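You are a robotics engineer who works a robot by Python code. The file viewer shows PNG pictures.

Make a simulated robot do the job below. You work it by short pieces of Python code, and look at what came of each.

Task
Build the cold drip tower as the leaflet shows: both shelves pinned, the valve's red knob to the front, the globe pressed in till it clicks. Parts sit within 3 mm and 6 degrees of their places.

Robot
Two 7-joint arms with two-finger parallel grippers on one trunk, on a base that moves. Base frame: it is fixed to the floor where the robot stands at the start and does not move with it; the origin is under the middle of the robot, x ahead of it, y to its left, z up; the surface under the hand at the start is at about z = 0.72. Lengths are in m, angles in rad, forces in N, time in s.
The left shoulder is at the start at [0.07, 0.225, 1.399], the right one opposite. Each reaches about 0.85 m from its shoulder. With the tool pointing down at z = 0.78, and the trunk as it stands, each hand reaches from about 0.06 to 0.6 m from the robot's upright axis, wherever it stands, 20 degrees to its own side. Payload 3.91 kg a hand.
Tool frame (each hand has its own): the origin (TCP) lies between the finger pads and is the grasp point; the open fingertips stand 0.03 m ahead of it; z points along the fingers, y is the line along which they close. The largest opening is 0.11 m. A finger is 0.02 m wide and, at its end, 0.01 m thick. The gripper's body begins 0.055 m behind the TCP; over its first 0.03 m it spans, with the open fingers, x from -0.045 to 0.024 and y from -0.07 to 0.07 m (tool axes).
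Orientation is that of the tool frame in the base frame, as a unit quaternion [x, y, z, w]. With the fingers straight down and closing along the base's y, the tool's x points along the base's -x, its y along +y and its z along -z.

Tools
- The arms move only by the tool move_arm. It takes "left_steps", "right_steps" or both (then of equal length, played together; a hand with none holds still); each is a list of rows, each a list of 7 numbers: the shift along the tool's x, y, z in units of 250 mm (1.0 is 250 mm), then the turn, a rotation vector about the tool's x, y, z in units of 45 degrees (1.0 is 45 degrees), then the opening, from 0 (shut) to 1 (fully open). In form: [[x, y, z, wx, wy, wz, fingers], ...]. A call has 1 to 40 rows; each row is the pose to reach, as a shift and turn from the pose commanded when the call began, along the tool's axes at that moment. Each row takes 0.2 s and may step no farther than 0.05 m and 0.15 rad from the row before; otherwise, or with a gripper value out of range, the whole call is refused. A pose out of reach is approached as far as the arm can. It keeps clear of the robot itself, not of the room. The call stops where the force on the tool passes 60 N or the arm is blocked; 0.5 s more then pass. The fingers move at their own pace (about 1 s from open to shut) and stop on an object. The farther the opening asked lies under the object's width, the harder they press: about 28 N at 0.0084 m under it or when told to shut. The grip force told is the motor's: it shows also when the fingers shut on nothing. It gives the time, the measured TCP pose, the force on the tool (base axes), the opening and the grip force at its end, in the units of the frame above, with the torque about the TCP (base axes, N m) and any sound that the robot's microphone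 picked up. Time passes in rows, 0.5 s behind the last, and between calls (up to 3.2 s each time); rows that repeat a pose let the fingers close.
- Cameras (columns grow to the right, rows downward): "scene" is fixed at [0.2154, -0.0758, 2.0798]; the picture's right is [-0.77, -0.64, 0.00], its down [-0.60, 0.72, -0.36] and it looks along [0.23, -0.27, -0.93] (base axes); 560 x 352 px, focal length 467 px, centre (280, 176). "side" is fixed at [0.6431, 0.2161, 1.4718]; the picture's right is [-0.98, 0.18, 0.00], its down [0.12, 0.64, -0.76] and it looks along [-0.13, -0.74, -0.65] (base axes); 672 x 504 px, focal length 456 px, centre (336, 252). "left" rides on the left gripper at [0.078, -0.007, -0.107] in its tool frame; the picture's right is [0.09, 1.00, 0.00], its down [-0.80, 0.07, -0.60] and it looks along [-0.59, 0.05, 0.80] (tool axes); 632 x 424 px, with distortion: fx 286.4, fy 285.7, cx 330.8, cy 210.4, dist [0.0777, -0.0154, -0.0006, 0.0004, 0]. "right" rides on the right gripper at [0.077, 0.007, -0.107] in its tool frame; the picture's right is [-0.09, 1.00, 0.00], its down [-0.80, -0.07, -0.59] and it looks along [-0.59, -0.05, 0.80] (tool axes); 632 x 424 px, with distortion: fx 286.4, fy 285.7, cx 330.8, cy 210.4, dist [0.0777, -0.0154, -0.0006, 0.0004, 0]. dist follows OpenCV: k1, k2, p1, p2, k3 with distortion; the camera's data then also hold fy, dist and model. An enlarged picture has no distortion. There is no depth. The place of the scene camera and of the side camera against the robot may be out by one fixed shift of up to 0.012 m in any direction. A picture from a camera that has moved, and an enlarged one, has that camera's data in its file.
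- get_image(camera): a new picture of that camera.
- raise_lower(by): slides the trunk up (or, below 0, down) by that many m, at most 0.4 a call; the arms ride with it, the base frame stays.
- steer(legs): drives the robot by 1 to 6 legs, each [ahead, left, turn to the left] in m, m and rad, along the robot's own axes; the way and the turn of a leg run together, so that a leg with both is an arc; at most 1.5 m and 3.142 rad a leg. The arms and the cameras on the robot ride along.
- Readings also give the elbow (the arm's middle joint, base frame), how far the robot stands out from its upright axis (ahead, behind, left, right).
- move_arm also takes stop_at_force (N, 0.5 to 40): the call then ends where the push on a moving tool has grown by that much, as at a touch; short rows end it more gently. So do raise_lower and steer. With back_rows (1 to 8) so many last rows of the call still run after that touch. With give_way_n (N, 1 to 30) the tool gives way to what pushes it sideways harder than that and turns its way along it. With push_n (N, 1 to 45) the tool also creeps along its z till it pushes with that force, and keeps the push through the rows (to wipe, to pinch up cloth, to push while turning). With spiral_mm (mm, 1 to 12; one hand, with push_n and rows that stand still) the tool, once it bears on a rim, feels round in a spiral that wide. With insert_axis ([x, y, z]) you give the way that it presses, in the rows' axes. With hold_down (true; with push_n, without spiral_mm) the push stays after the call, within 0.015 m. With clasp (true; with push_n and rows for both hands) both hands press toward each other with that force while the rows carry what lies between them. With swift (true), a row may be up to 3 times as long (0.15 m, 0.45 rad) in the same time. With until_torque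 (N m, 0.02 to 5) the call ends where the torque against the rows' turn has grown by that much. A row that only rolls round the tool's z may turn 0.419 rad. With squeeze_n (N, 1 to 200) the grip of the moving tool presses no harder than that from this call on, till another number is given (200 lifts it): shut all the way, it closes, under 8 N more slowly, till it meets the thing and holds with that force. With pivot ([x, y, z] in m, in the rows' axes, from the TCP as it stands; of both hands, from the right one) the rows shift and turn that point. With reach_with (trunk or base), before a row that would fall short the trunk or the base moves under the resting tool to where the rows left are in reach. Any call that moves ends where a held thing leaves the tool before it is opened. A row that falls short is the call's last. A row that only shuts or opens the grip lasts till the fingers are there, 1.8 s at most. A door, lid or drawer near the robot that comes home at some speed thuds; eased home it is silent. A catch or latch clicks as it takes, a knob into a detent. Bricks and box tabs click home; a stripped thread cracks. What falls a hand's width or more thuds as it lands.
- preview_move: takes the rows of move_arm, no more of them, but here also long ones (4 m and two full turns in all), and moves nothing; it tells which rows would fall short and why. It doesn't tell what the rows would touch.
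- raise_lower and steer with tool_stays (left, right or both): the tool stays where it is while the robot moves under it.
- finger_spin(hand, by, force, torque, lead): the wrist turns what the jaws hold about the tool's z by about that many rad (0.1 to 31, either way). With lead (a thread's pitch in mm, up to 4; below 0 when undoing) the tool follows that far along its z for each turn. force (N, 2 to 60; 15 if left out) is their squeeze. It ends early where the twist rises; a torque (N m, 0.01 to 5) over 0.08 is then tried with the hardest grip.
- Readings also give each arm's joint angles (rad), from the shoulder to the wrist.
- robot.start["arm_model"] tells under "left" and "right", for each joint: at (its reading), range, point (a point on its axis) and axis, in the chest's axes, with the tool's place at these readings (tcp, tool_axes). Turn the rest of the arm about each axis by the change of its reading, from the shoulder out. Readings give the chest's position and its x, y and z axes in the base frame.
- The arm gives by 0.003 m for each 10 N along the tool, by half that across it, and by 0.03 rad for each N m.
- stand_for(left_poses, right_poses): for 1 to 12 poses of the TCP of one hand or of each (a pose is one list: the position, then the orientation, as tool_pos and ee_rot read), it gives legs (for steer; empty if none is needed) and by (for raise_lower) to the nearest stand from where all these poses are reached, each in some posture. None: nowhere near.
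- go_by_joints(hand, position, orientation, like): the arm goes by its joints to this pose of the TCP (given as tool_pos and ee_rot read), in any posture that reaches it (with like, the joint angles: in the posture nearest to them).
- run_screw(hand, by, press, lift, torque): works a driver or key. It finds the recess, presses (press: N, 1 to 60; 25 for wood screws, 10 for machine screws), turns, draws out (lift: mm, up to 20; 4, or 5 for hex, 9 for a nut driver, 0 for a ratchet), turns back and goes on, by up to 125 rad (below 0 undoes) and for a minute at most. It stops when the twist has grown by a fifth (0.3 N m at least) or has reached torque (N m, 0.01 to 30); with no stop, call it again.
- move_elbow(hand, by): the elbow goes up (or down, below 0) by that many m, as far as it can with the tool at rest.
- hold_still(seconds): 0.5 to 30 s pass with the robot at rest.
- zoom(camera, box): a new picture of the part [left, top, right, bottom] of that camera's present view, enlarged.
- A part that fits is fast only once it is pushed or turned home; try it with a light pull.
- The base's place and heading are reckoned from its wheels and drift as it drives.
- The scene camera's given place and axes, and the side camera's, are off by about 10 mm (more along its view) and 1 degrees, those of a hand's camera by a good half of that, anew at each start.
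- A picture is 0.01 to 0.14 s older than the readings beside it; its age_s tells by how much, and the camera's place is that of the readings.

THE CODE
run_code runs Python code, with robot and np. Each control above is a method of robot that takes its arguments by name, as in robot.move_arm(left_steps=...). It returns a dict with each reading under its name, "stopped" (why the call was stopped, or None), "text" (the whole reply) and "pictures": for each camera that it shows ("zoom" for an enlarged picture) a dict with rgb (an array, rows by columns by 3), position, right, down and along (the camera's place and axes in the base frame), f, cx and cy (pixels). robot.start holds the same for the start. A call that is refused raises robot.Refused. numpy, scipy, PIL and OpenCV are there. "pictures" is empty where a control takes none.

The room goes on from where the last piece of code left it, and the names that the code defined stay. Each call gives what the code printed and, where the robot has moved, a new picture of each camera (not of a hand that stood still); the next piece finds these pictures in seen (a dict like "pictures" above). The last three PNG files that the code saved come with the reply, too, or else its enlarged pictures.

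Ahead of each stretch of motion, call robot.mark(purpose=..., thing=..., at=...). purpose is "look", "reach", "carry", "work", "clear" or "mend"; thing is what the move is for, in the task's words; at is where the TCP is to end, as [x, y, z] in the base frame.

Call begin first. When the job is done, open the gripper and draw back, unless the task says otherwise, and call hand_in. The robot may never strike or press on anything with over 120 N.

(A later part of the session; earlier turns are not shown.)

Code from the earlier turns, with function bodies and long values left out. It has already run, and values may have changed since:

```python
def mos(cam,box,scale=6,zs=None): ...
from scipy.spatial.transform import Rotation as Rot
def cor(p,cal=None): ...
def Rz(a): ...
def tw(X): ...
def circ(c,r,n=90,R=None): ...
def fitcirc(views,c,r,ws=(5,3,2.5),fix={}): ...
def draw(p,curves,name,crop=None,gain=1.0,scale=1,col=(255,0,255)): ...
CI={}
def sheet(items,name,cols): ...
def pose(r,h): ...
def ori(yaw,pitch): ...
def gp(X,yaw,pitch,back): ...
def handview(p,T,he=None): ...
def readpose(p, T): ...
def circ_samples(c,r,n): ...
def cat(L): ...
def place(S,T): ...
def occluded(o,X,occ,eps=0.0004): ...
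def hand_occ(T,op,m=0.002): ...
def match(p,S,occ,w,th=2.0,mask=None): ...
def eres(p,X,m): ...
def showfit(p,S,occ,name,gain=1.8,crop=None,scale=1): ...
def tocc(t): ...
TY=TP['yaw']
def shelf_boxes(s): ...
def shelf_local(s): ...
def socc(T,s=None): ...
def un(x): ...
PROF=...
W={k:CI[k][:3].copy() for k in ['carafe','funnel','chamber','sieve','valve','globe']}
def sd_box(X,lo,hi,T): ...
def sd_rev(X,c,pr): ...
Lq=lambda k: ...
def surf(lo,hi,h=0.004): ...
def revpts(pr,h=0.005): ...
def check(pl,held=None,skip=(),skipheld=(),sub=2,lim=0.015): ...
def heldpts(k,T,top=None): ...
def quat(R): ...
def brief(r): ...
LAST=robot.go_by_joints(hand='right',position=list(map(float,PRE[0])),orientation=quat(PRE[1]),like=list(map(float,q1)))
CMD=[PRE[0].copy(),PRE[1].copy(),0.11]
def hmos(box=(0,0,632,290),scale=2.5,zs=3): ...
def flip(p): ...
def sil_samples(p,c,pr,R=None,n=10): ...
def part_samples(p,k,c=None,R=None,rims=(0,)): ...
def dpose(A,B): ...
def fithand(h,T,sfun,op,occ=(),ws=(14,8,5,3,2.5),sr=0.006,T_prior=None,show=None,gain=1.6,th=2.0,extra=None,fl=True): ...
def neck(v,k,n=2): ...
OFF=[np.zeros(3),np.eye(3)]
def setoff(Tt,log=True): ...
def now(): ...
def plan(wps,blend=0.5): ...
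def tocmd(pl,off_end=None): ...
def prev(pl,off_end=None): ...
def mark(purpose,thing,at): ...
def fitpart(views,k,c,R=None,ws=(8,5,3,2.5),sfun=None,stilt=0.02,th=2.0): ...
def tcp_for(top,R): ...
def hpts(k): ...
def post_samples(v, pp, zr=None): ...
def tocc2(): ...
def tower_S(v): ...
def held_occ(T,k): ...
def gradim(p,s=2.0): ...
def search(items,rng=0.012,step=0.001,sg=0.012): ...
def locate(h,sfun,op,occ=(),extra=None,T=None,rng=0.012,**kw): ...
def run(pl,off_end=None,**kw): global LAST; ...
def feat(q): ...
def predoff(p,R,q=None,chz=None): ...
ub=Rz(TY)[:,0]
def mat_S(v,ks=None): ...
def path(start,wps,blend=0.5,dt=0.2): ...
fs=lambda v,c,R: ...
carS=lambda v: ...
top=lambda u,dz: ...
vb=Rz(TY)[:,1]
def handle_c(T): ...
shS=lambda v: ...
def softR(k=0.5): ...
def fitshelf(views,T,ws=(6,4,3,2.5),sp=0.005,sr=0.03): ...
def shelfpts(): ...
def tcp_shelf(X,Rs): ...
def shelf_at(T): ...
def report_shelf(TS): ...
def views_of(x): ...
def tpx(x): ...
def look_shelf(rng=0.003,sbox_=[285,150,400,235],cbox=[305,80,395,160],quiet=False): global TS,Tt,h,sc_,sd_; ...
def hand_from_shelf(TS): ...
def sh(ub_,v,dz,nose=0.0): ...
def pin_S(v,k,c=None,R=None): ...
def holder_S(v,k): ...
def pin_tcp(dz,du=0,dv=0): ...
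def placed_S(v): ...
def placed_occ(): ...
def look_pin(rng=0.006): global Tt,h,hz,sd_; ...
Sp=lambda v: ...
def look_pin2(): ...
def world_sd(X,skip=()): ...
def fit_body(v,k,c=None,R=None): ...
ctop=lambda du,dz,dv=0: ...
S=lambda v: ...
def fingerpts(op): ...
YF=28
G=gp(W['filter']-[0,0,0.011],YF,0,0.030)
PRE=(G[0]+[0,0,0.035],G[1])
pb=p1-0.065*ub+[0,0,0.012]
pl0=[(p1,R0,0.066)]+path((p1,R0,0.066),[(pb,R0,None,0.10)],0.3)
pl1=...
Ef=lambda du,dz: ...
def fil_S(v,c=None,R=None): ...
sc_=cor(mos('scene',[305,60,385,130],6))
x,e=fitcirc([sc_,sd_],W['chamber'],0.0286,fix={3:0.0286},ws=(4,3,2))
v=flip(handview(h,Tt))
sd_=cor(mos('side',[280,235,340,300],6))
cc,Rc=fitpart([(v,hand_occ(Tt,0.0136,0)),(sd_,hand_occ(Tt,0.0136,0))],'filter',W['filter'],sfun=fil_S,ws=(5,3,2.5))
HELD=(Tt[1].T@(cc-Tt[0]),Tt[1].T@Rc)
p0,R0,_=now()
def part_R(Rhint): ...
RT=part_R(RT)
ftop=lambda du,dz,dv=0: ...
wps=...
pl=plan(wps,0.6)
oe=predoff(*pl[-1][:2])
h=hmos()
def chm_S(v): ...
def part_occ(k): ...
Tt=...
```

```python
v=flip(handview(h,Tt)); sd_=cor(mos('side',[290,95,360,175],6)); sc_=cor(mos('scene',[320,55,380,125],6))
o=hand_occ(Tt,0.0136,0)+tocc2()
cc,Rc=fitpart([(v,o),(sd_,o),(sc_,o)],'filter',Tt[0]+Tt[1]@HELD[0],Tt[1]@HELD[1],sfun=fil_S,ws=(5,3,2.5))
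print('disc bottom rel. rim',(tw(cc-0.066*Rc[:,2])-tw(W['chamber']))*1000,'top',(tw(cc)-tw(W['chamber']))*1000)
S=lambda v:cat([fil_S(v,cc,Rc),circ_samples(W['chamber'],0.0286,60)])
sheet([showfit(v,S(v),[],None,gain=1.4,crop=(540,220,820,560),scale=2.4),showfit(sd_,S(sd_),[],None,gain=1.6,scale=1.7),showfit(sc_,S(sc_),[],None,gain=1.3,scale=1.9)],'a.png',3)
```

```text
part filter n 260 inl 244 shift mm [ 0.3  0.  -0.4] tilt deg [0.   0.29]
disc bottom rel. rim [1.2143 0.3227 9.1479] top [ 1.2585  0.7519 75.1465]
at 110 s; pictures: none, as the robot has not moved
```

View /workdir/runs/start0/a.png

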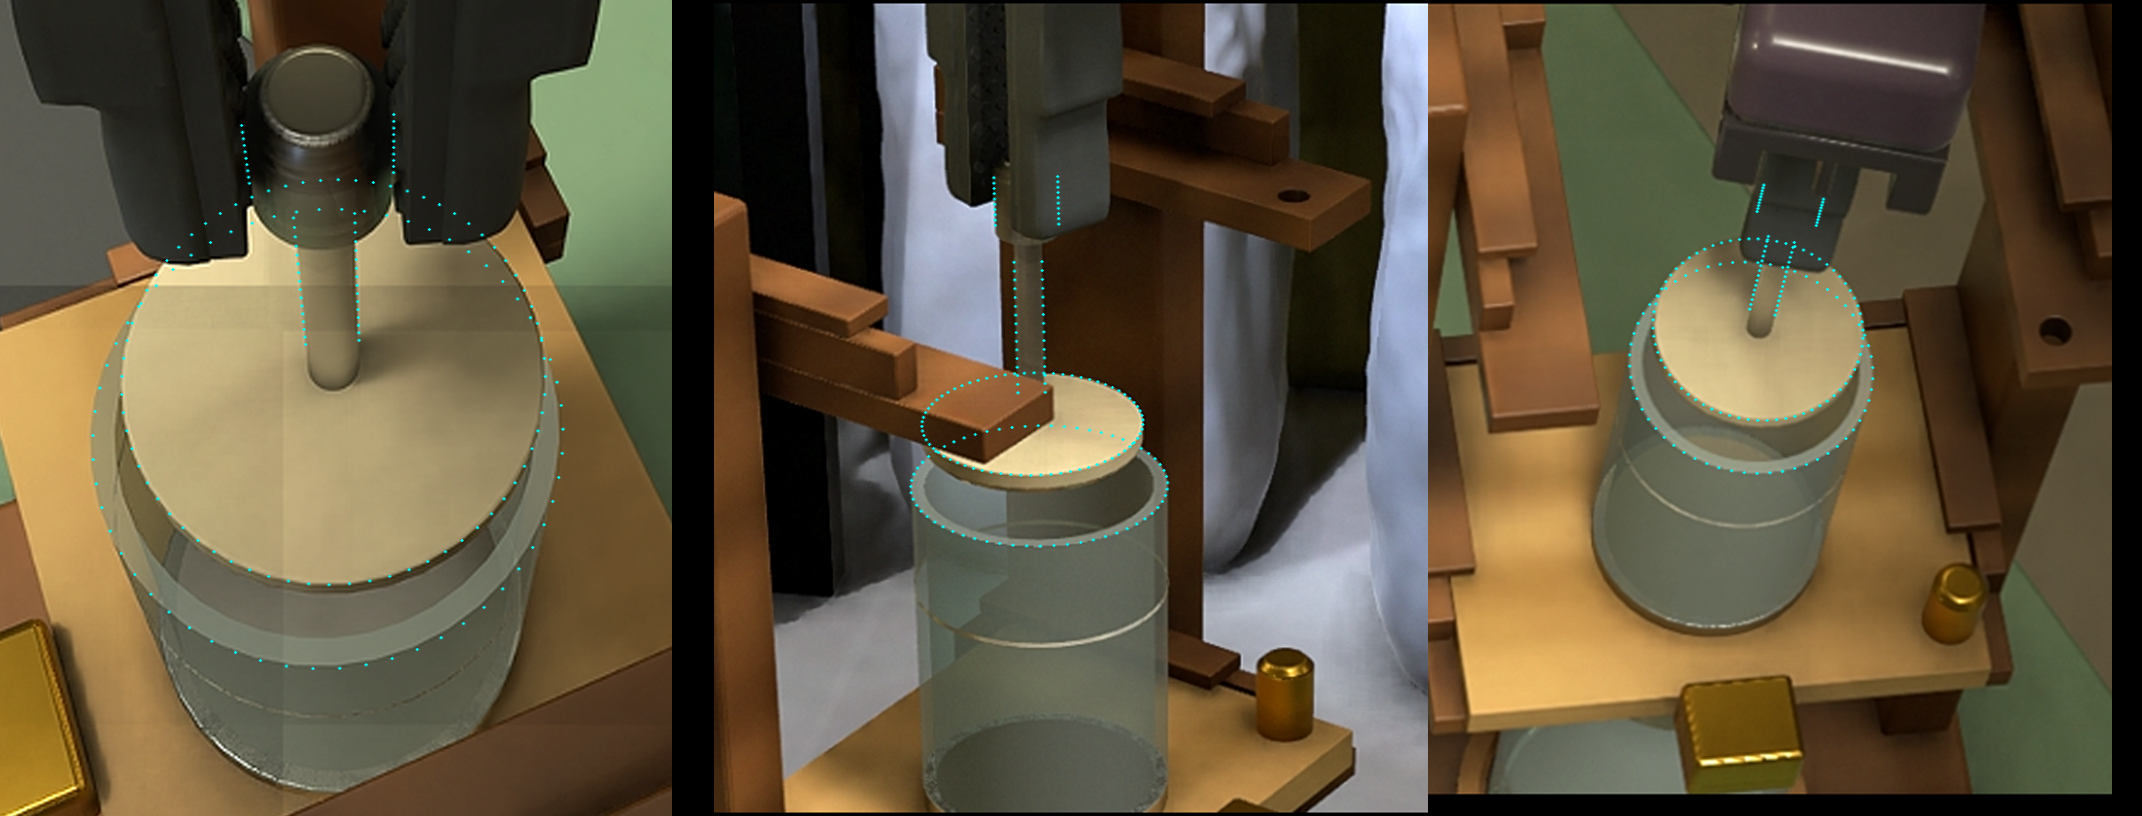

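```python
setoff(Tt); HELD=(Tt[1].T@(cc-Tt[0]),Tt[1].T@Rc); RT=part_R(Tt[1])
pl=plan([(ftop(0,0.079),RT,None,0.012),(ftop(0,0.068),RT,None,0.015),(ftop(0,-0.003),RT,None,0.025)],0.3)
d=predoff(*pl[-1][:2])[0]-predoff(*now()[:2])[0]; print(d)
run(pl,(OFF[0]+d,OFF[1]),stop_at_force=3)
h=hmos()
Tt=locate(h,lambda v:cat([placed_S(v),chm_S(v)]),0.014,occ=placed_occ(),rng=0.004,extra=lambda T:held_occ(T,'filter'),show='a.png')
cc=Tt[0]+Tt[1]@HELD[0]; Rc=Tt[1]@HELD[1]; print('top rel rim',(tw(cc)-tw(W['chamber']))*1000)
sd_=cor(mos('side',[285,100,365,200],6)); showfit(sd_,S(sd_),[],'b.png',gain=1.6,scale=1.8);
```

```text
predicted offset [-1.1  2.4  2.3] +- [0.7 0.8 0.7] q [ 1.08  1.22 -1.47  0.7  -1.21  0.17  0.59]
predicted offset [-0.8  2.5  1.1] +- [0.6 0.6 0.6] q [ 1.34  1.33 -1.51  0.84 -1.41  0.07  0.59]
[-0.0003 -0.0001  0.0013]
t 115.4 stopped: stopped in row 22 (right hand): the force on the tool changed by as much as was asked; the commanded pose now lies on the row's line, as far along as the tool got | pos [0.4914, -0.7206, 0.9851] F [-0.6, 0.0, 0.5] Tq [-0.01, 0.02, -0.02] open 0.0128 grip 18.7 q [0.983, 1.229, -1.265, 0.686, -1.264, 0.086, 0.524] chest z 1.3973
   >> right joints allow a turn about the tool's z of: [2.618, -3.84]
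   >> stopped in row 22 (right hand): the force on the tool changed by as much as was asked; the commanded pose now lies on the row's line, as far along as the tool got
   read - last row [ 1.6 -0.7  2.5] [0.16 0.12 0.02]
fit: n 389 inl 256 med 0.54 | true-cmd [-0.7  3.5  3.5] [-0.02  0.06 -0.17]
top rel rim [-0.606   0.876  -7.3335]
at 115 s; pictures: scene, right, side, a.png, b.png
```

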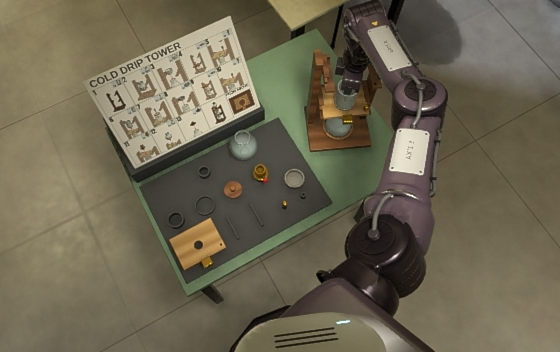

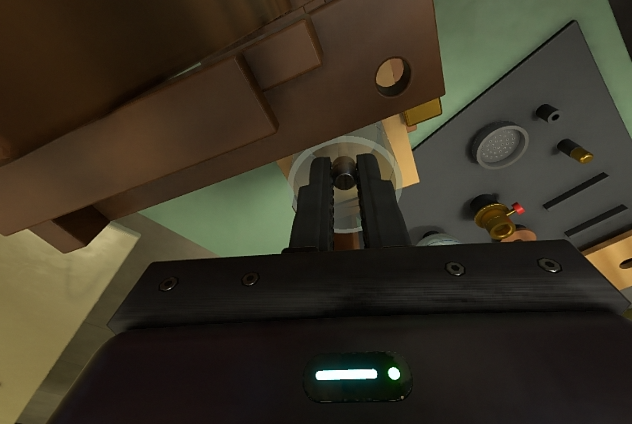

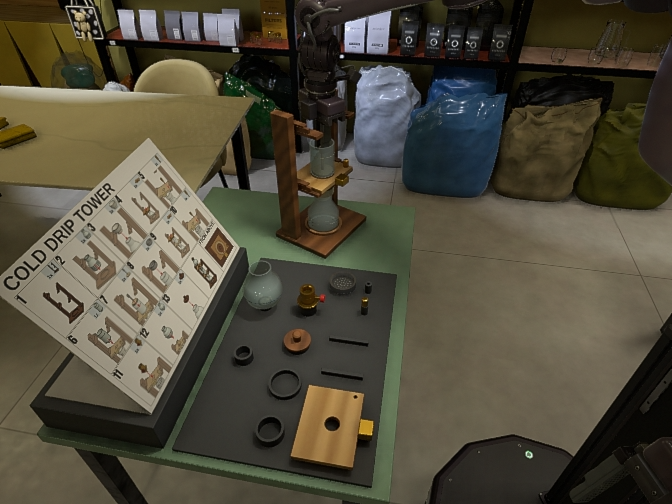

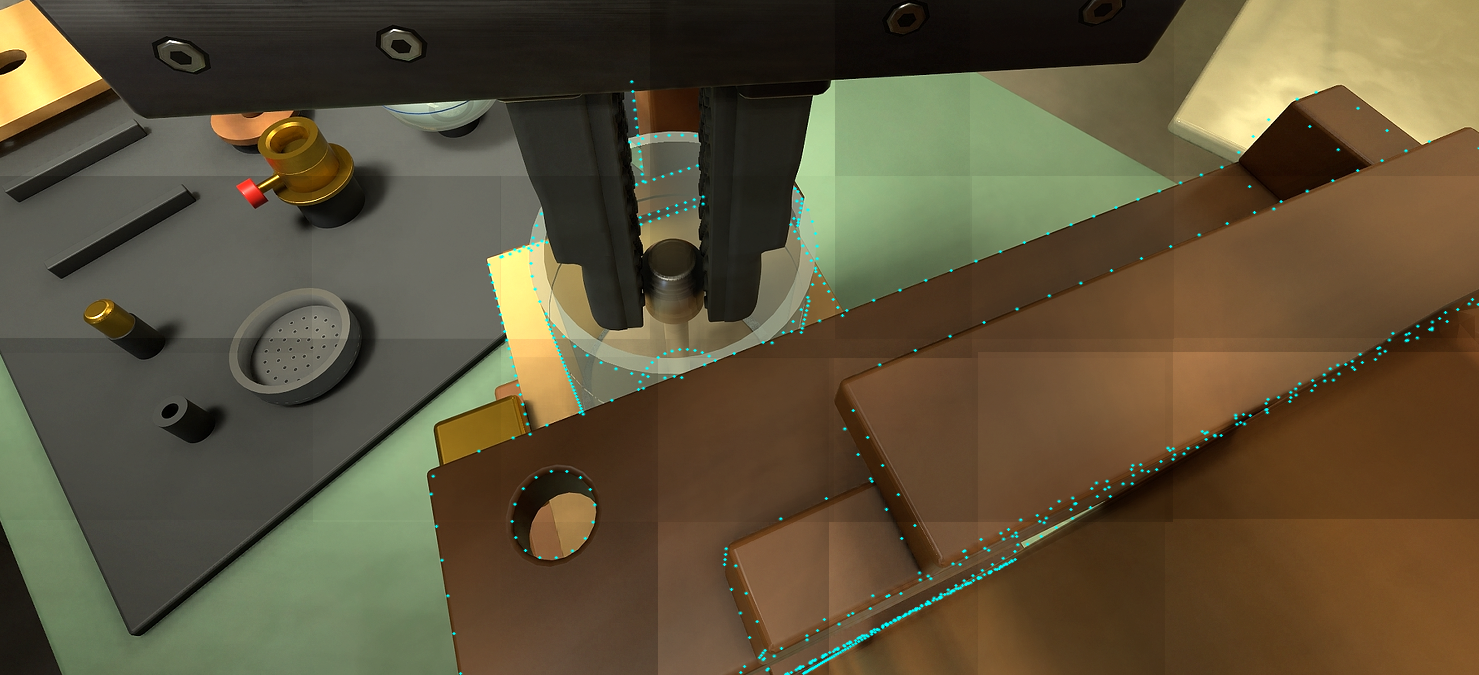

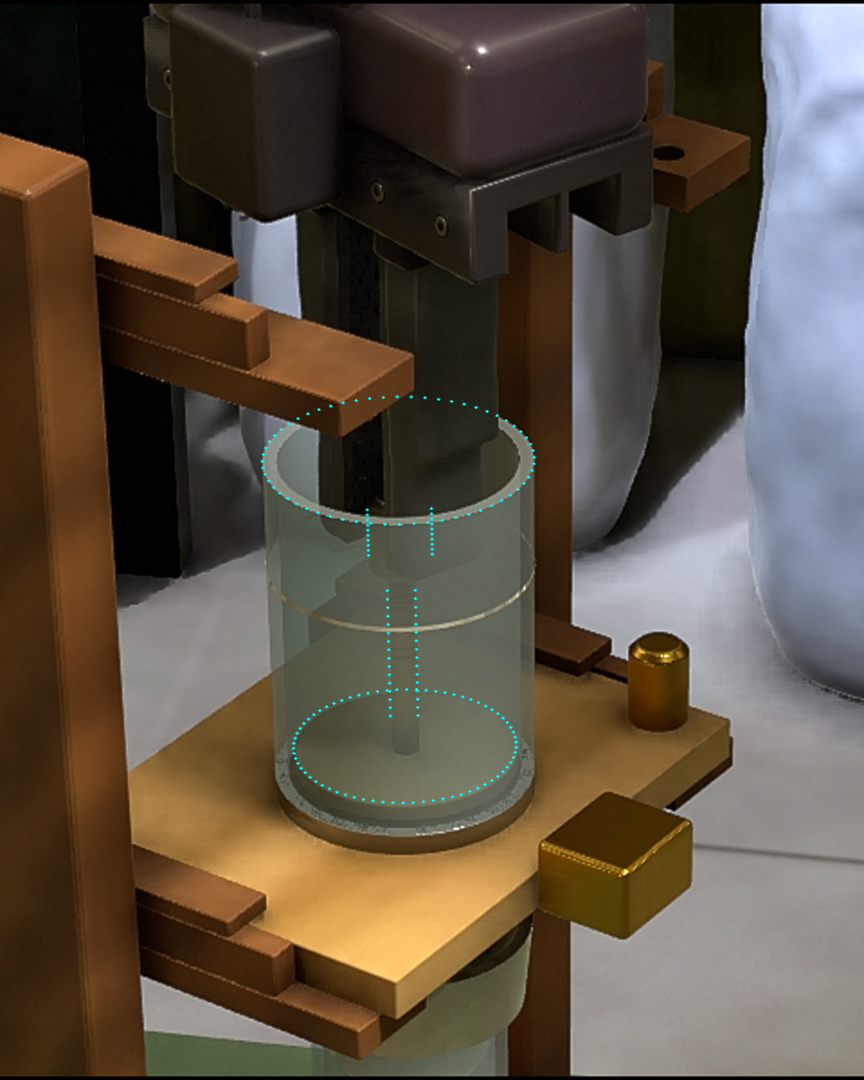

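```python
setoff(Tt); W['filter']=cc.copy(); p0,R0,_=now()
pb=p0+[0,0,0.04]
pl0=[(p0,R0,0.019)]+path((p0,R0,0.019),[(pb,R0,None,0.07)],0.3); check(pl0,skip=['chamber'])
G=gp(W['sieve']-[0,0,0.013],YF,0,0.030); PRE=(G[0]+[0,0,0.04],G[1])
pl1=path((pb,R0,0.019),[(pb-0.11*ub+[0,0,0.003],G[1],0.075,0.16),([0.45,-0.54,0.95],G[1],None,0.2),(PRE[0]+[0,0,0.03],G[1],None,0.18),(PRE[0],G[1],None,0.1)],0.6); check(pl1,lim=0.03); check([(*G,0.075)],lim=0.03); oe=predoff(*PRE)
prev(pl0+pl1)
mark('clear','filter',pb); run(pl0)
mark('reach','sieve',G[0]); run(pl1,oe)
h=hmos()
def sv_S(v,c=None,R=None):
    c=W['sieve'] if c is None else c; R=np.eye(3) if R is None else R
    return cat([place(circ_samples([0,0,0],r,70),(c,R)) for r in (0.0295,0.0255)])
Tt=locate(h,lambda v:cat([sv_S(v),pin_S(v,'pin2'),part_samples(v,'valve')]),0.075,rng=0.006,show='a.png',gain=1.4)
```

```text
6 rows; finger-filter 2.8@0 | body-tower 11.0@0
15 rows; finger-chamber 21.5@0 | finger-tower 23.8@2 | finger-sieve 28.2@14 | finger-filter 29.0@0
1 rows; finger-sieve 8.1@0 | finger-table 9.5@0 | finger-holder_pin1 18.1@0 | finger-pin2 28.4@0 | finger-holder_pin2 30.0@0
predicted offset [-1.1 -0.4  4.4] +- [0.9 0.8 0.7] q [ 0.6   1.04 -1.28  1.18 -0.86 -0.19  1.08]
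every row is in reach
t 117.2 stopped: None | pos [0.4899, -0.7223, 1.0252] F [-0.2, -1.0, 0.6] Tq [0.02, 0.0, 0.0] open 0.0187 grip 0.0 q [1.047, 1.299, -1.236, 0.771, -1.354, 0.04, 0.538] chest z 1.3973
   >> right joints allow a turn about the tool's z of: [2.618, -3.665]
   read - last row [ 0.1 -2.4  0.1] [0.16 0.12 0.02]
t 120.7 stopped: None | pos [0.4864, -0.4931, 0.8084] F [-0.7, 0.5, 0.4] Tq [0.03, -0.02, -0.01] open 0.0753 grip 0.1 q [0.689, 1.059, -1.445, 1.21, -0.805, -0.143, 1.147] chest z 1.3963
   >> right joints allow a turn about the tool's z of: [6.283, -4.538]
   read - last row [ 1.4 -1.7  0.2] [ 0.14 -0.08  0.13]
fit: n 192 inl 170 med 0.25 | true-cmd [-0.2 -0.   4.8] [ 0.06 -0.11  0.14]
at 121 s; pictures: scene, right, side, a.png
```

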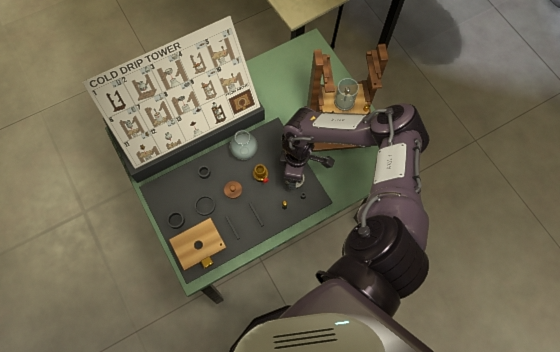

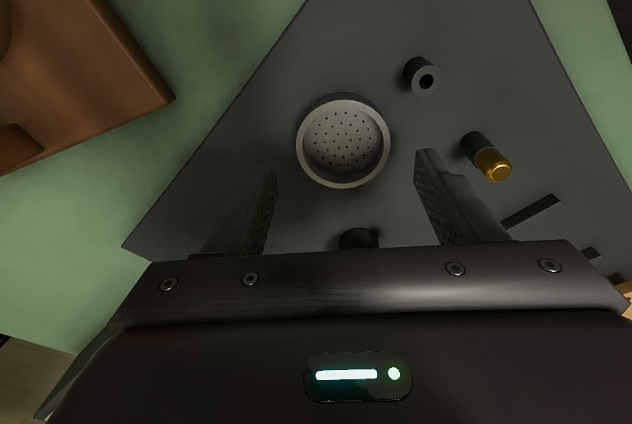

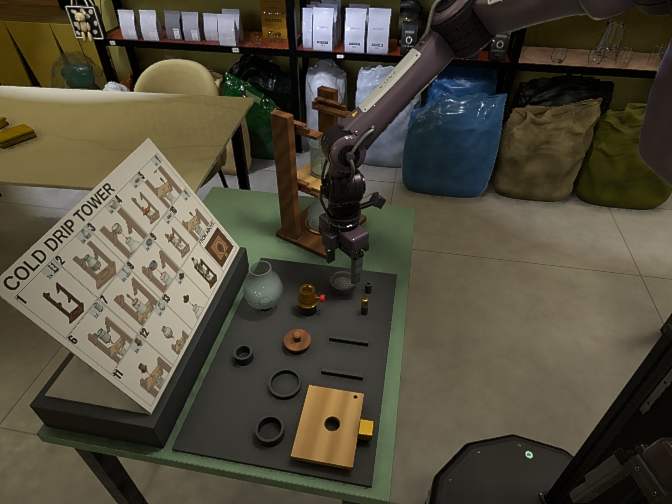

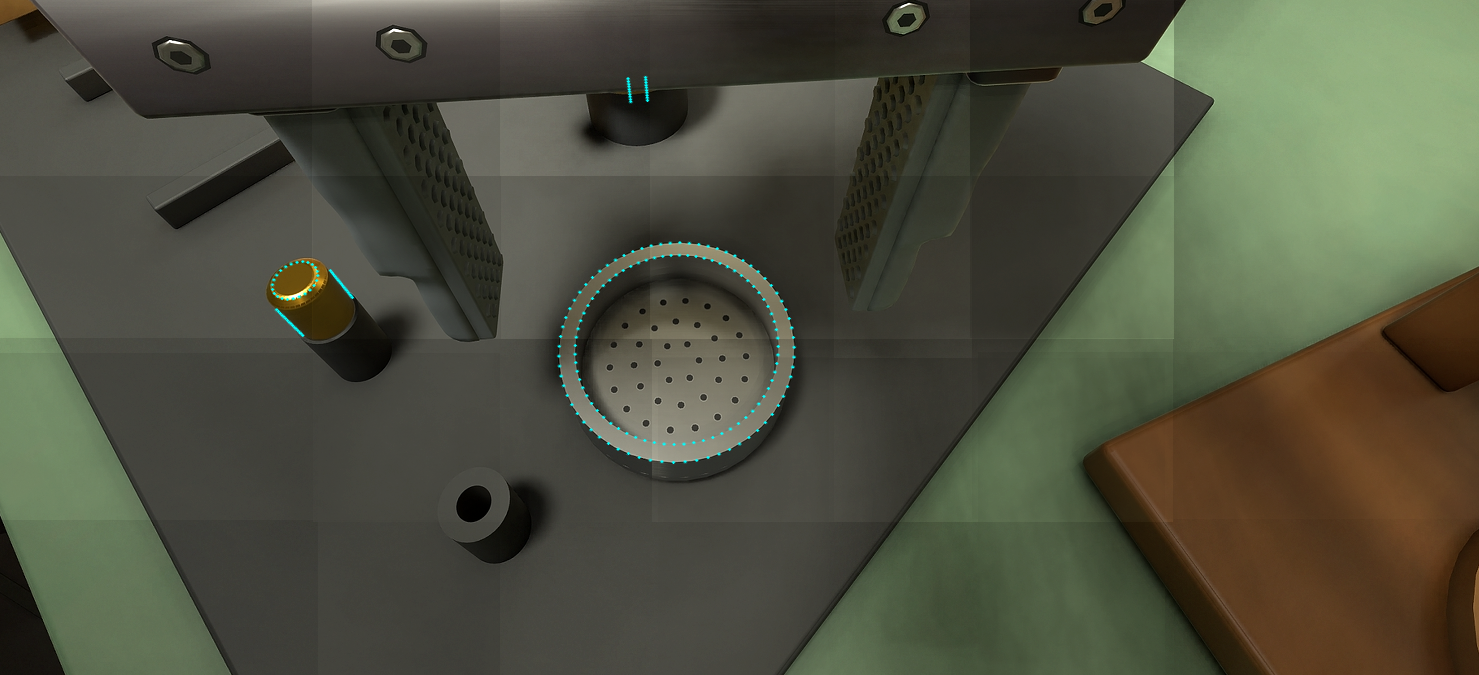

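```python
setoff(Tt)
pl=plan([(G[0]+[0,0,0.018],G[1],None,0.07),(G[0],G[1],None,0.04)],0.4)
run(pl+[(G[0],G[1],0.0)],softR(),squeeze_n=20)
h=hmos()
Tt=locate(h,lambda v:cat([sv_S(v),pin_S(v,'pin2'),holder_S(v,'pin2'),holder_S(v,'pin1')]),0.059,rng=0.003)
v=flip(handview(h,Tt)); sd_=cor(mos('side',[310,245,375,310],6))
cc,Rc=fitpart([(v,hand_occ(Tt,0.059,0)),(sd_,hand_occ(Tt,0.059,0))],'sieve',W['sieve'],sfun=sv_S,ws=(5,3,2.5),stilt=0.005)
HELD=(Tt[1].T@(cc-Tt[0]),Tt[1].T@Rc); print(HELD[0])
S=lambda v:cat([sv_S(v,cc,Rc),part_samples(v,'sieve',cc,Rc,rims=(1,3))])
sheet([showfit(v,S(v),[],None,gain=1.6,crop=(460,100,900,500),scale=2),showfit(sd_,S(sd_),[],None,gain=2.4,scale=2.2)],'a.png',2)
setoff(Tt); p0,R0,_=now(); RT=part_R(ori(YF,0))
stop_=lambda du,dz,dv=0:tcp_for(W['chamber']+du*ub+dv*vb+[0,0,0.016+dz],RT)
wps=[(p0+[0,0,0.06],R0,None,0.1),(tcp_for([0.44,-0.55,0.96],RT),RT,None,0.2),(stop_(-0.125,0.022),RT,None,0.16),(stop_(-0.05,0.02),RT,None,0.12),(stop_(0,0.015),RT,None,0.07)]
pl=plan(wps,0.6); check(pl,held=(hpts('sieve'),0.059),skip=['sieve'],lim=0.03); oe=predoff(*pl[-1][:2]); prev(pl,oe)
```

```text
t 123.8 stopped: None | pos [0.485, -0.4907, 0.7675] F [-0.5, 0.7, -1.2] Tq [-0.01, -0.04, -0.02] open 0.0579 grip 18.2 q [0.651, 0.939, -1.461, 1.03, -0.747, -0.113, 1.096] chest z 1.3963
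   >> right joints allow a turn about the tool's z of: [6.283, -4.712]
   read - last row [ 0.9  1.1 -0.2] [-0.14  0.14  0.09]
fit: n 216 inl 171 med 0.35 | true-cmd [0.3 0.3 5.7] [-0.2   0.04  0.84]
part sieve n 197 inl 171 shift mm [ 0.   0.1 -0.3] tilt deg [ 0.21 -0.61]
[0.0005 0.0001 0.0182]
21 rows; held-table 3.4@0 | held-chamber 9.0@20 | finger-table 13.8@0 | held-filter 18.2@17.5 | finger-holder_pin1 18.9@0 | finger-chamber 19.2@20 | held-holder_pin1 21.1@0 | held-tower 22.3@15.5 | finger-tower 24.9@20 | finger-filter 28.9@17
predicted offset [-0.8  2.9  2.3] +- [0.4 0.4 0.4] q [ 1.21  1.28 -1.51  0.79 -1.31  0.11  0.6 ]
every row is in reach
at 124 s; pictures: scene, right, side, a.png
```

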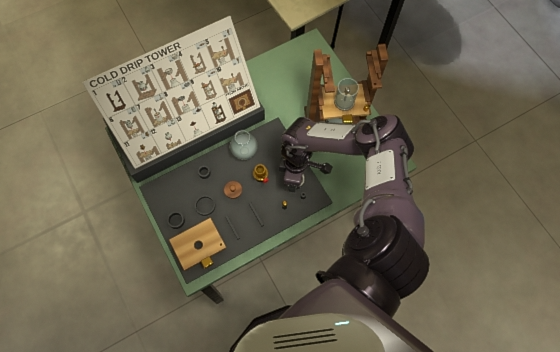

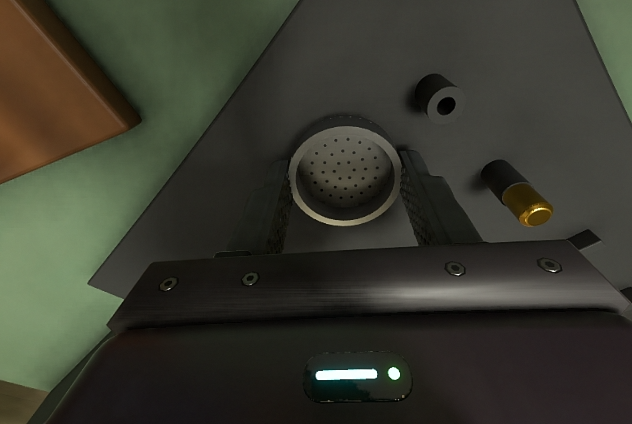

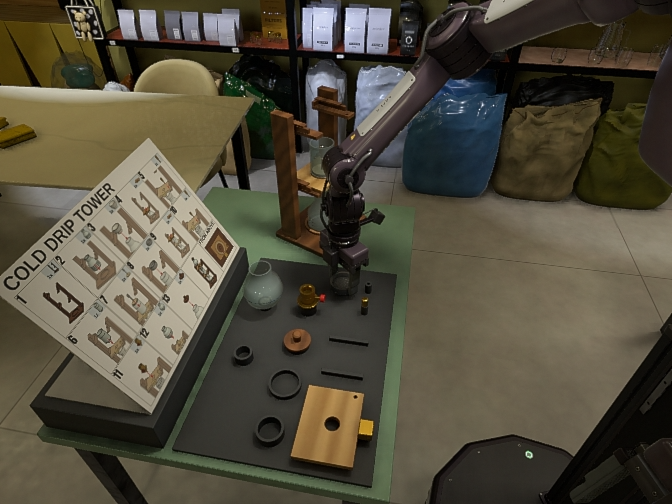

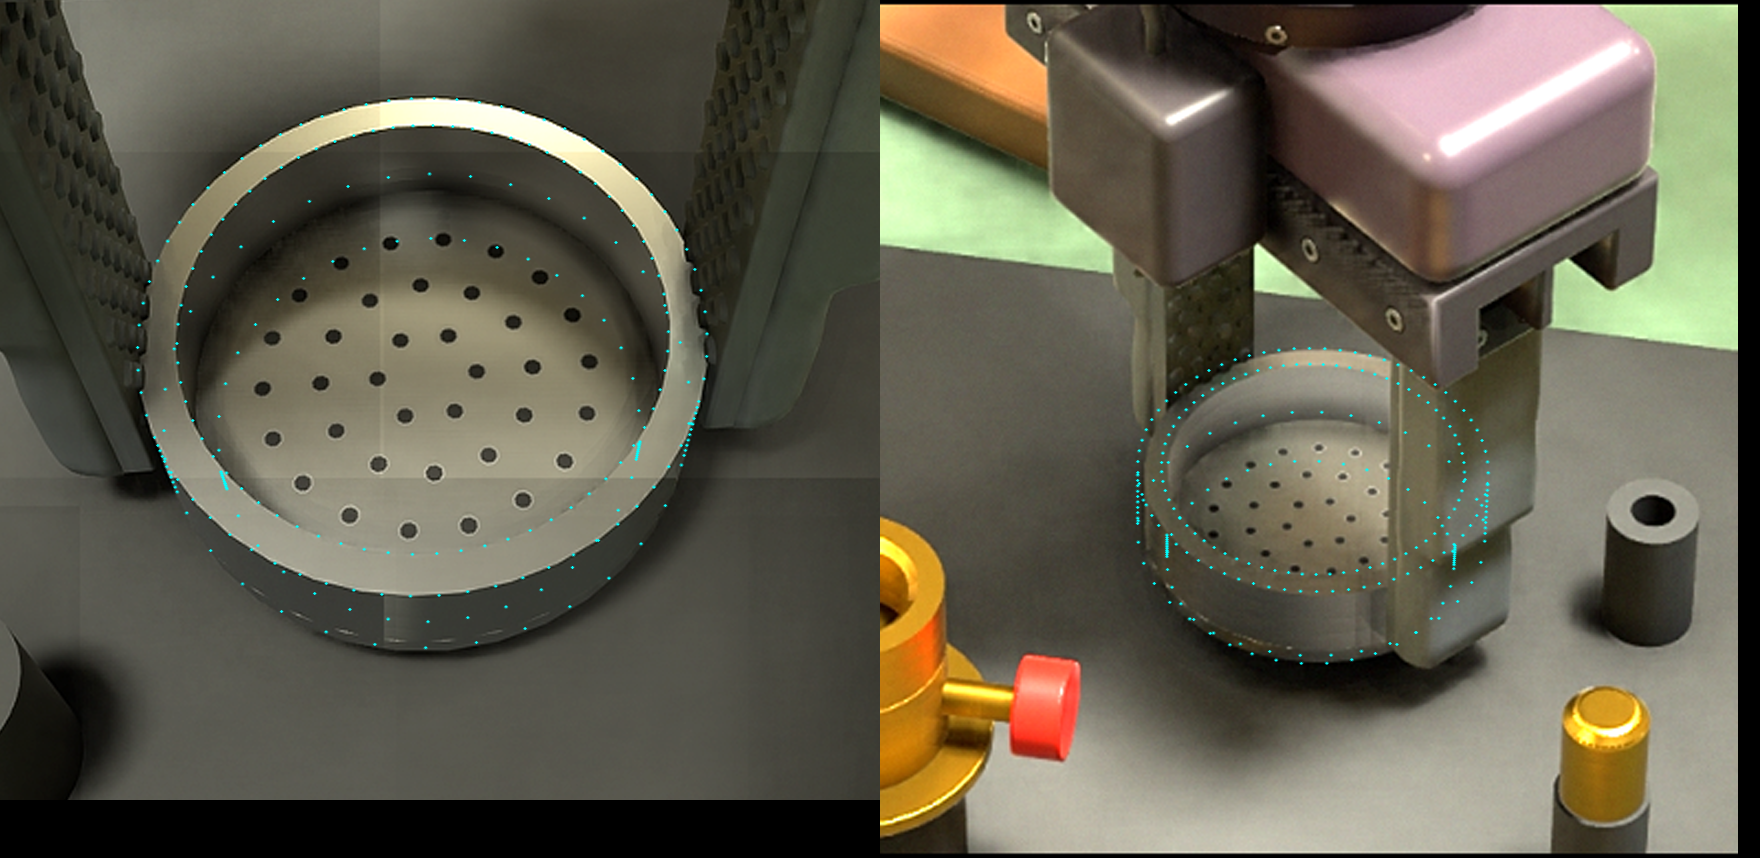

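```python
Rr=readpose(h,pose(LAST,'right'))[1]; OFF[1]=Rr@CMD[1].T; HELD=(HELD[0],Rr.T)
p0,R0,_=now(); RT=part_R(ori(YF,0))
wps=[(p0+[0,0,0.06],R0,None,0.1),(tcp_for([0.44,-0.55,0.96],RT),RT,None,0.2),(stop_(-0.125,0.022),RT,None,0.16),(stop_(-0.05,0.02),RT,None,0.12),(stop_(0,0.014),RT,None,0.07)]
pl=plan(wps,0.6)
mark('carry','sieve',stop_(0,0)); run(pl,oe)
h=hmos()
Tt=locate(h,lambda v:cat([placed_S(v),chm_S(v)]),0.059,occ=placed_occ(),rng=0.005,extra=lambda T:held_occ(T,'sieve'))
v=flip(handview(h,Tt)); sd_=cor(mos('side',[290,95,360,175],6)); sc_=cor(mos('scene',[320,55,380,125],6))
o=hand_occ(Tt,0.059,0)+tocc2()
cc,Rc=fitpart([(v,o),(sd_,o),(sc_,o)],'sieve',Tt[0]+Tt[1]@HELD[0],Tt[1]@HELD[1],sfun=sv_S,ws=(5,3,2.5),stilt=0.005)
print('sieve top rel. rim',(tw(cc)-tw(W['chamber']))*1000)
S=lambda v:cat([sv_S(v,cc,Rc),part_samples(v,'sieve',cc,Rc,rims=(3,)),chm_S(v)])
sheet([showfit(sd_,S(sd_),[],None,gain=1.8,scale=2),showfit(sc_,S(sc_),[],None,gain=1.3,scale=2.2)],'a.png',2)
showfit(v,cat([S(v),placed_S(v)]),o,'b.png',gain=1.5);
```

```text
t 128.3 stopped: None | pos [0.4907, -0.7198, 1.0224] F [0.1, 0.2, -0.2] Tq [-0.01, 0.0, 0.01] open 0.0579 grip 18.3 q [1.009, 1.293, -1.187, 0.785, -1.353, 0.003, 0.548] chest z 1.3968
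   >> right joints allow a turn about the tool's z of: [2.443, -3.665]
   read - last row [ 0.5  0.2 -0.6] [0.13 0.04 0.02]
fit: n 477 inl 409 med 0.41 | true-cmd [-0.6  4.8  0.9] [-0.19  0.15  0.07]
part sieve n 226 inl 211 shift mm [-0.5 -0.4  1.2] tilt deg [0.01 0.6 ]
sieve top rel. rim [-1.2312  0.7522 29.8734]
at 128 s; pictures: scene, right, side, a.png, b.png
```

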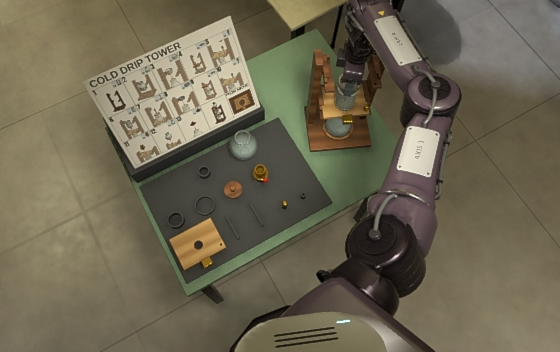

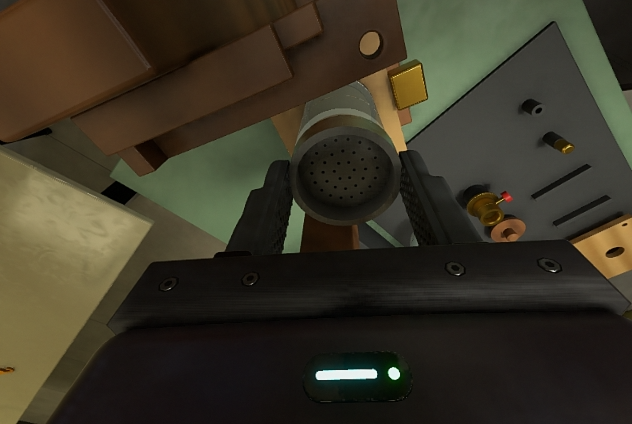

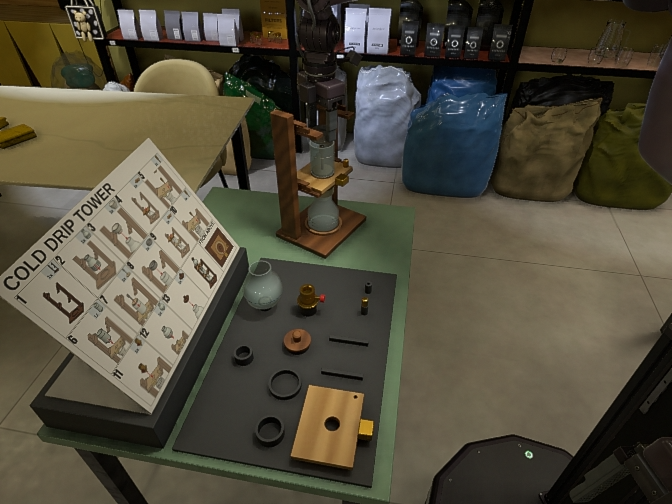

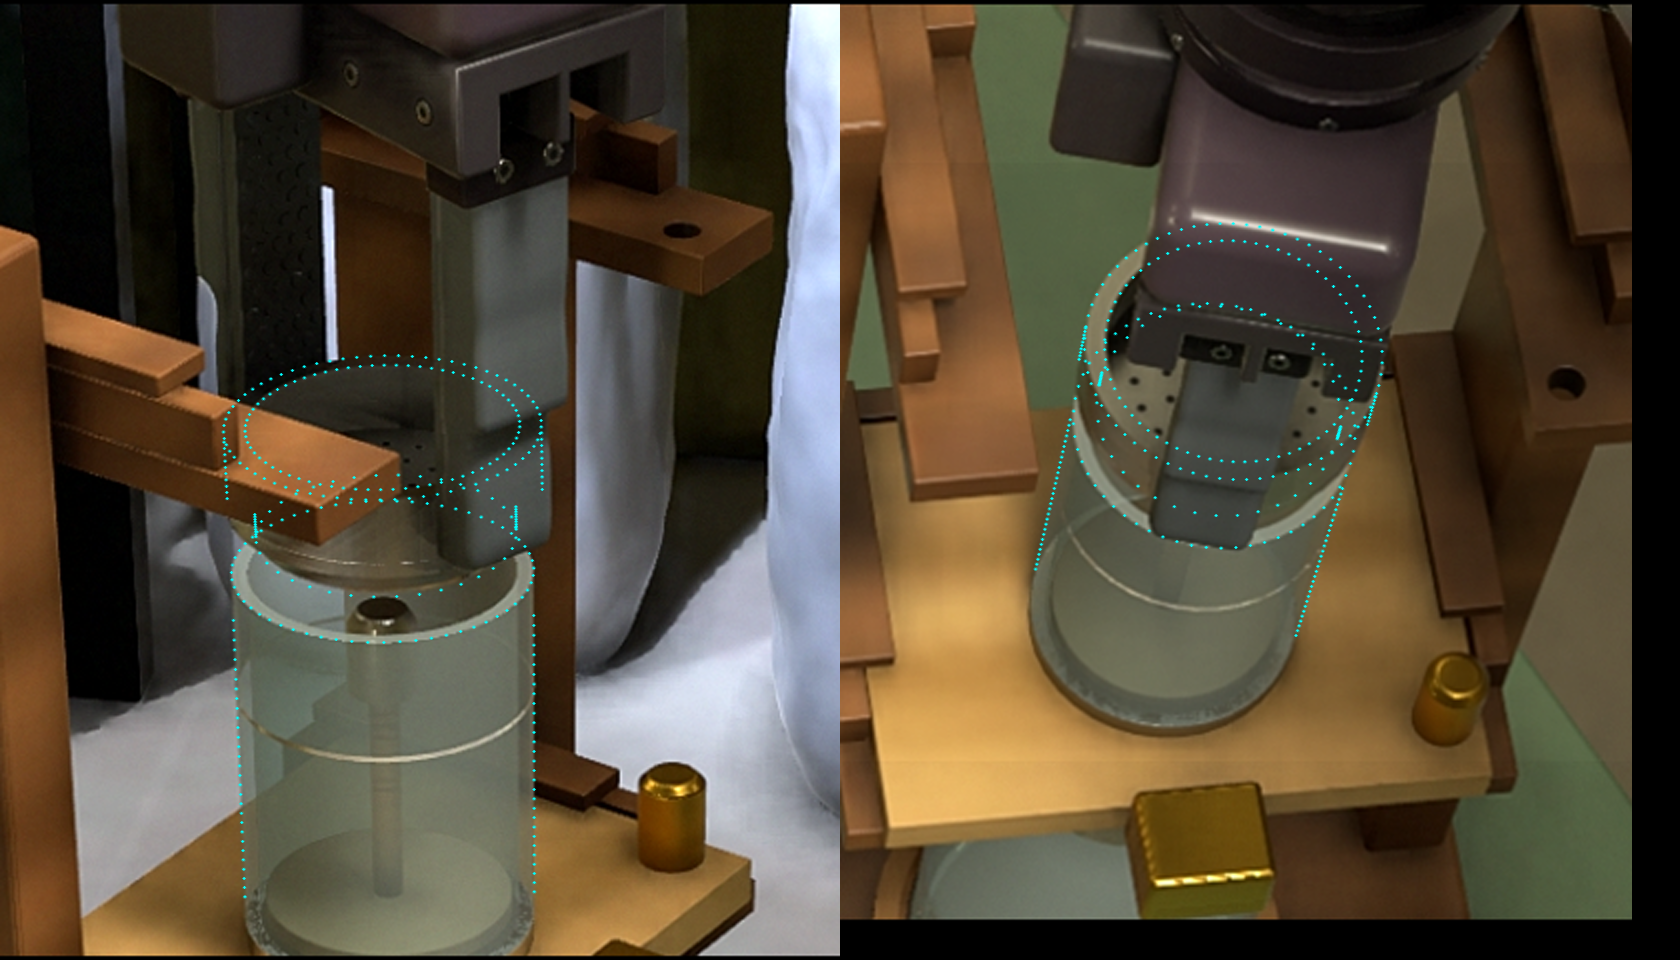

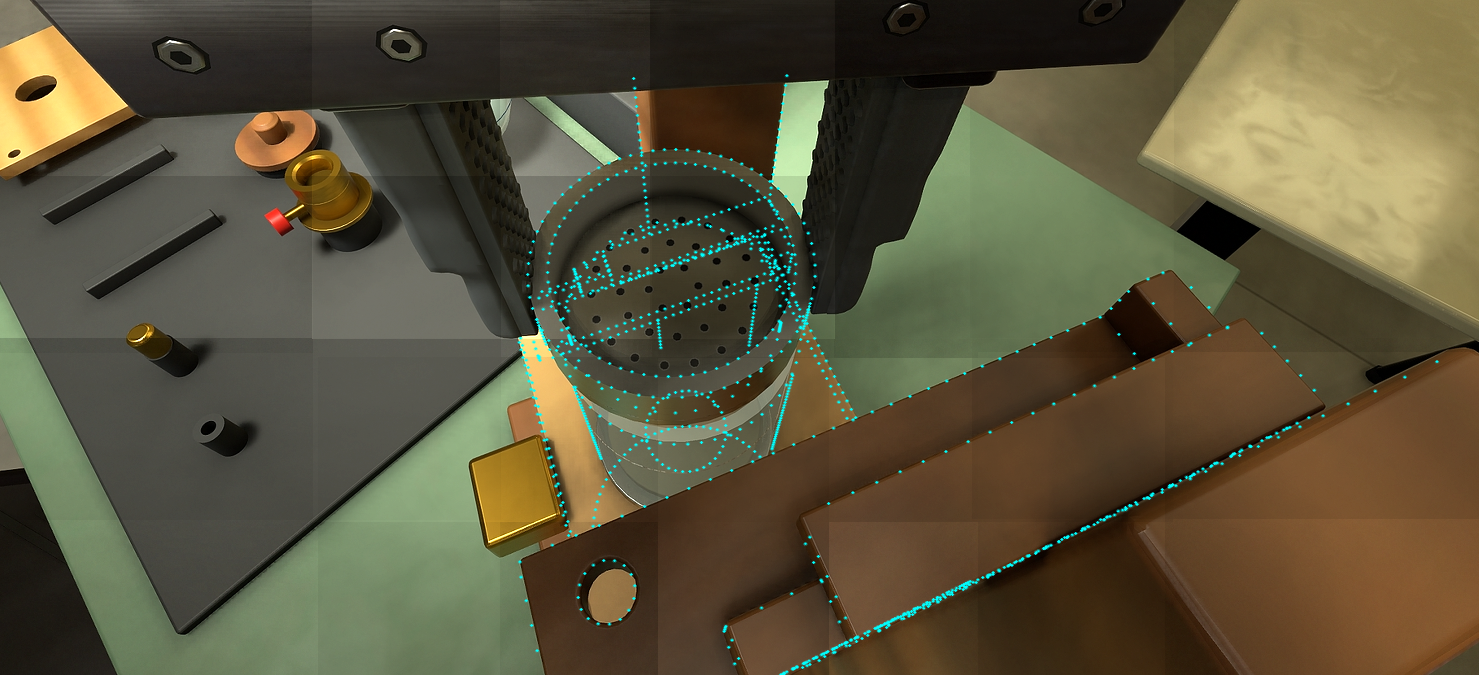

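```python
setoff(Tt); HELD=(Tt[1].T@(cc-Tt[0]),HELD[1]); RT=Tt[1]
pl=plan([(stop_(0,0.009),RT,None,0.012),(stop_(0,-0.004),RT,None,0.015)],0.3)
run(pl,stop_at_force=3.5)
h=hmos()
Tt=locate(h,lambda v:cat([placed_S(v),chm_S(v)]),0.059,occ=placed_occ(),rng=0.003,extra=lambda T:held_occ(T,'sieve'))
v=flip(handview(h,Tt)); sd_=cor(mos('side',[290,95,360,175],6)); sc_=cor(mos('scene',[320,55,380,125],6))
o=hand_occ(Tt,0.059,0)+tocc2()
cc,Rc=fitpart([(v,o),(sd_,o),(sc_,o)],'sieve',Tt[0]+Tt[1]@HELD[0],Tt[1]@HELD[1],sfun=sv_S,ws=(5,3,2.5),stilt=0.005)
print('sieve top rel. rim',(tw(cc)-tw(W['chamber']))*1000)
S=lambda v:cat([sv_S(v,cc,Rc),fit_body(v,'chamber')])
sheet([showfit(sd_,S(sd_),[],None,gain=1.8,scale=2),showfit(sc_,S(sc_),[],None,gain=1.3,scale=2.2)],'a.png',2)
```

```text
t 130.5 stopped: stopped in row 8 (right hand): the force on the tool changed by as much as was asked; the commanded pose now lies on the row's line, as far along as the tool got | pos [0.4916, -0.7235, 1.0089] F [-0.6, 0.7, 1.2] Tq [0.0, 0.0, 0.03] open 0.0575 grip 18.5 q [0.993, 1.258, -1.196, 0.724, -1.325, 0.016, 0.52] chest z 1.3968
   >> right joints allow a turn about the tool's z of: [2.618, -3.665]
   >> stopped in row 8 (right hand): the force on the tool changed by as much as was asked; the commanded pose now lies on the row's line, as far along as the tool got
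   read - last row [ 1.  -2.1  3.8] [0.02 0.01 0.02]
fit: n 427 inl 311 med 0.67 | true-cmd [-0.2  3.5  2.1] [-0.11  0.39 -0.33]
part sieve n 238 inl 218 shift mm [ 0.3  0.2 -0.7] tilt deg [ 0.13 -0.01]
sieve top rel. rim [ 1.1521 -0.282  16.2011]
at 130 s; pictures: scene, right, side, a.png
```

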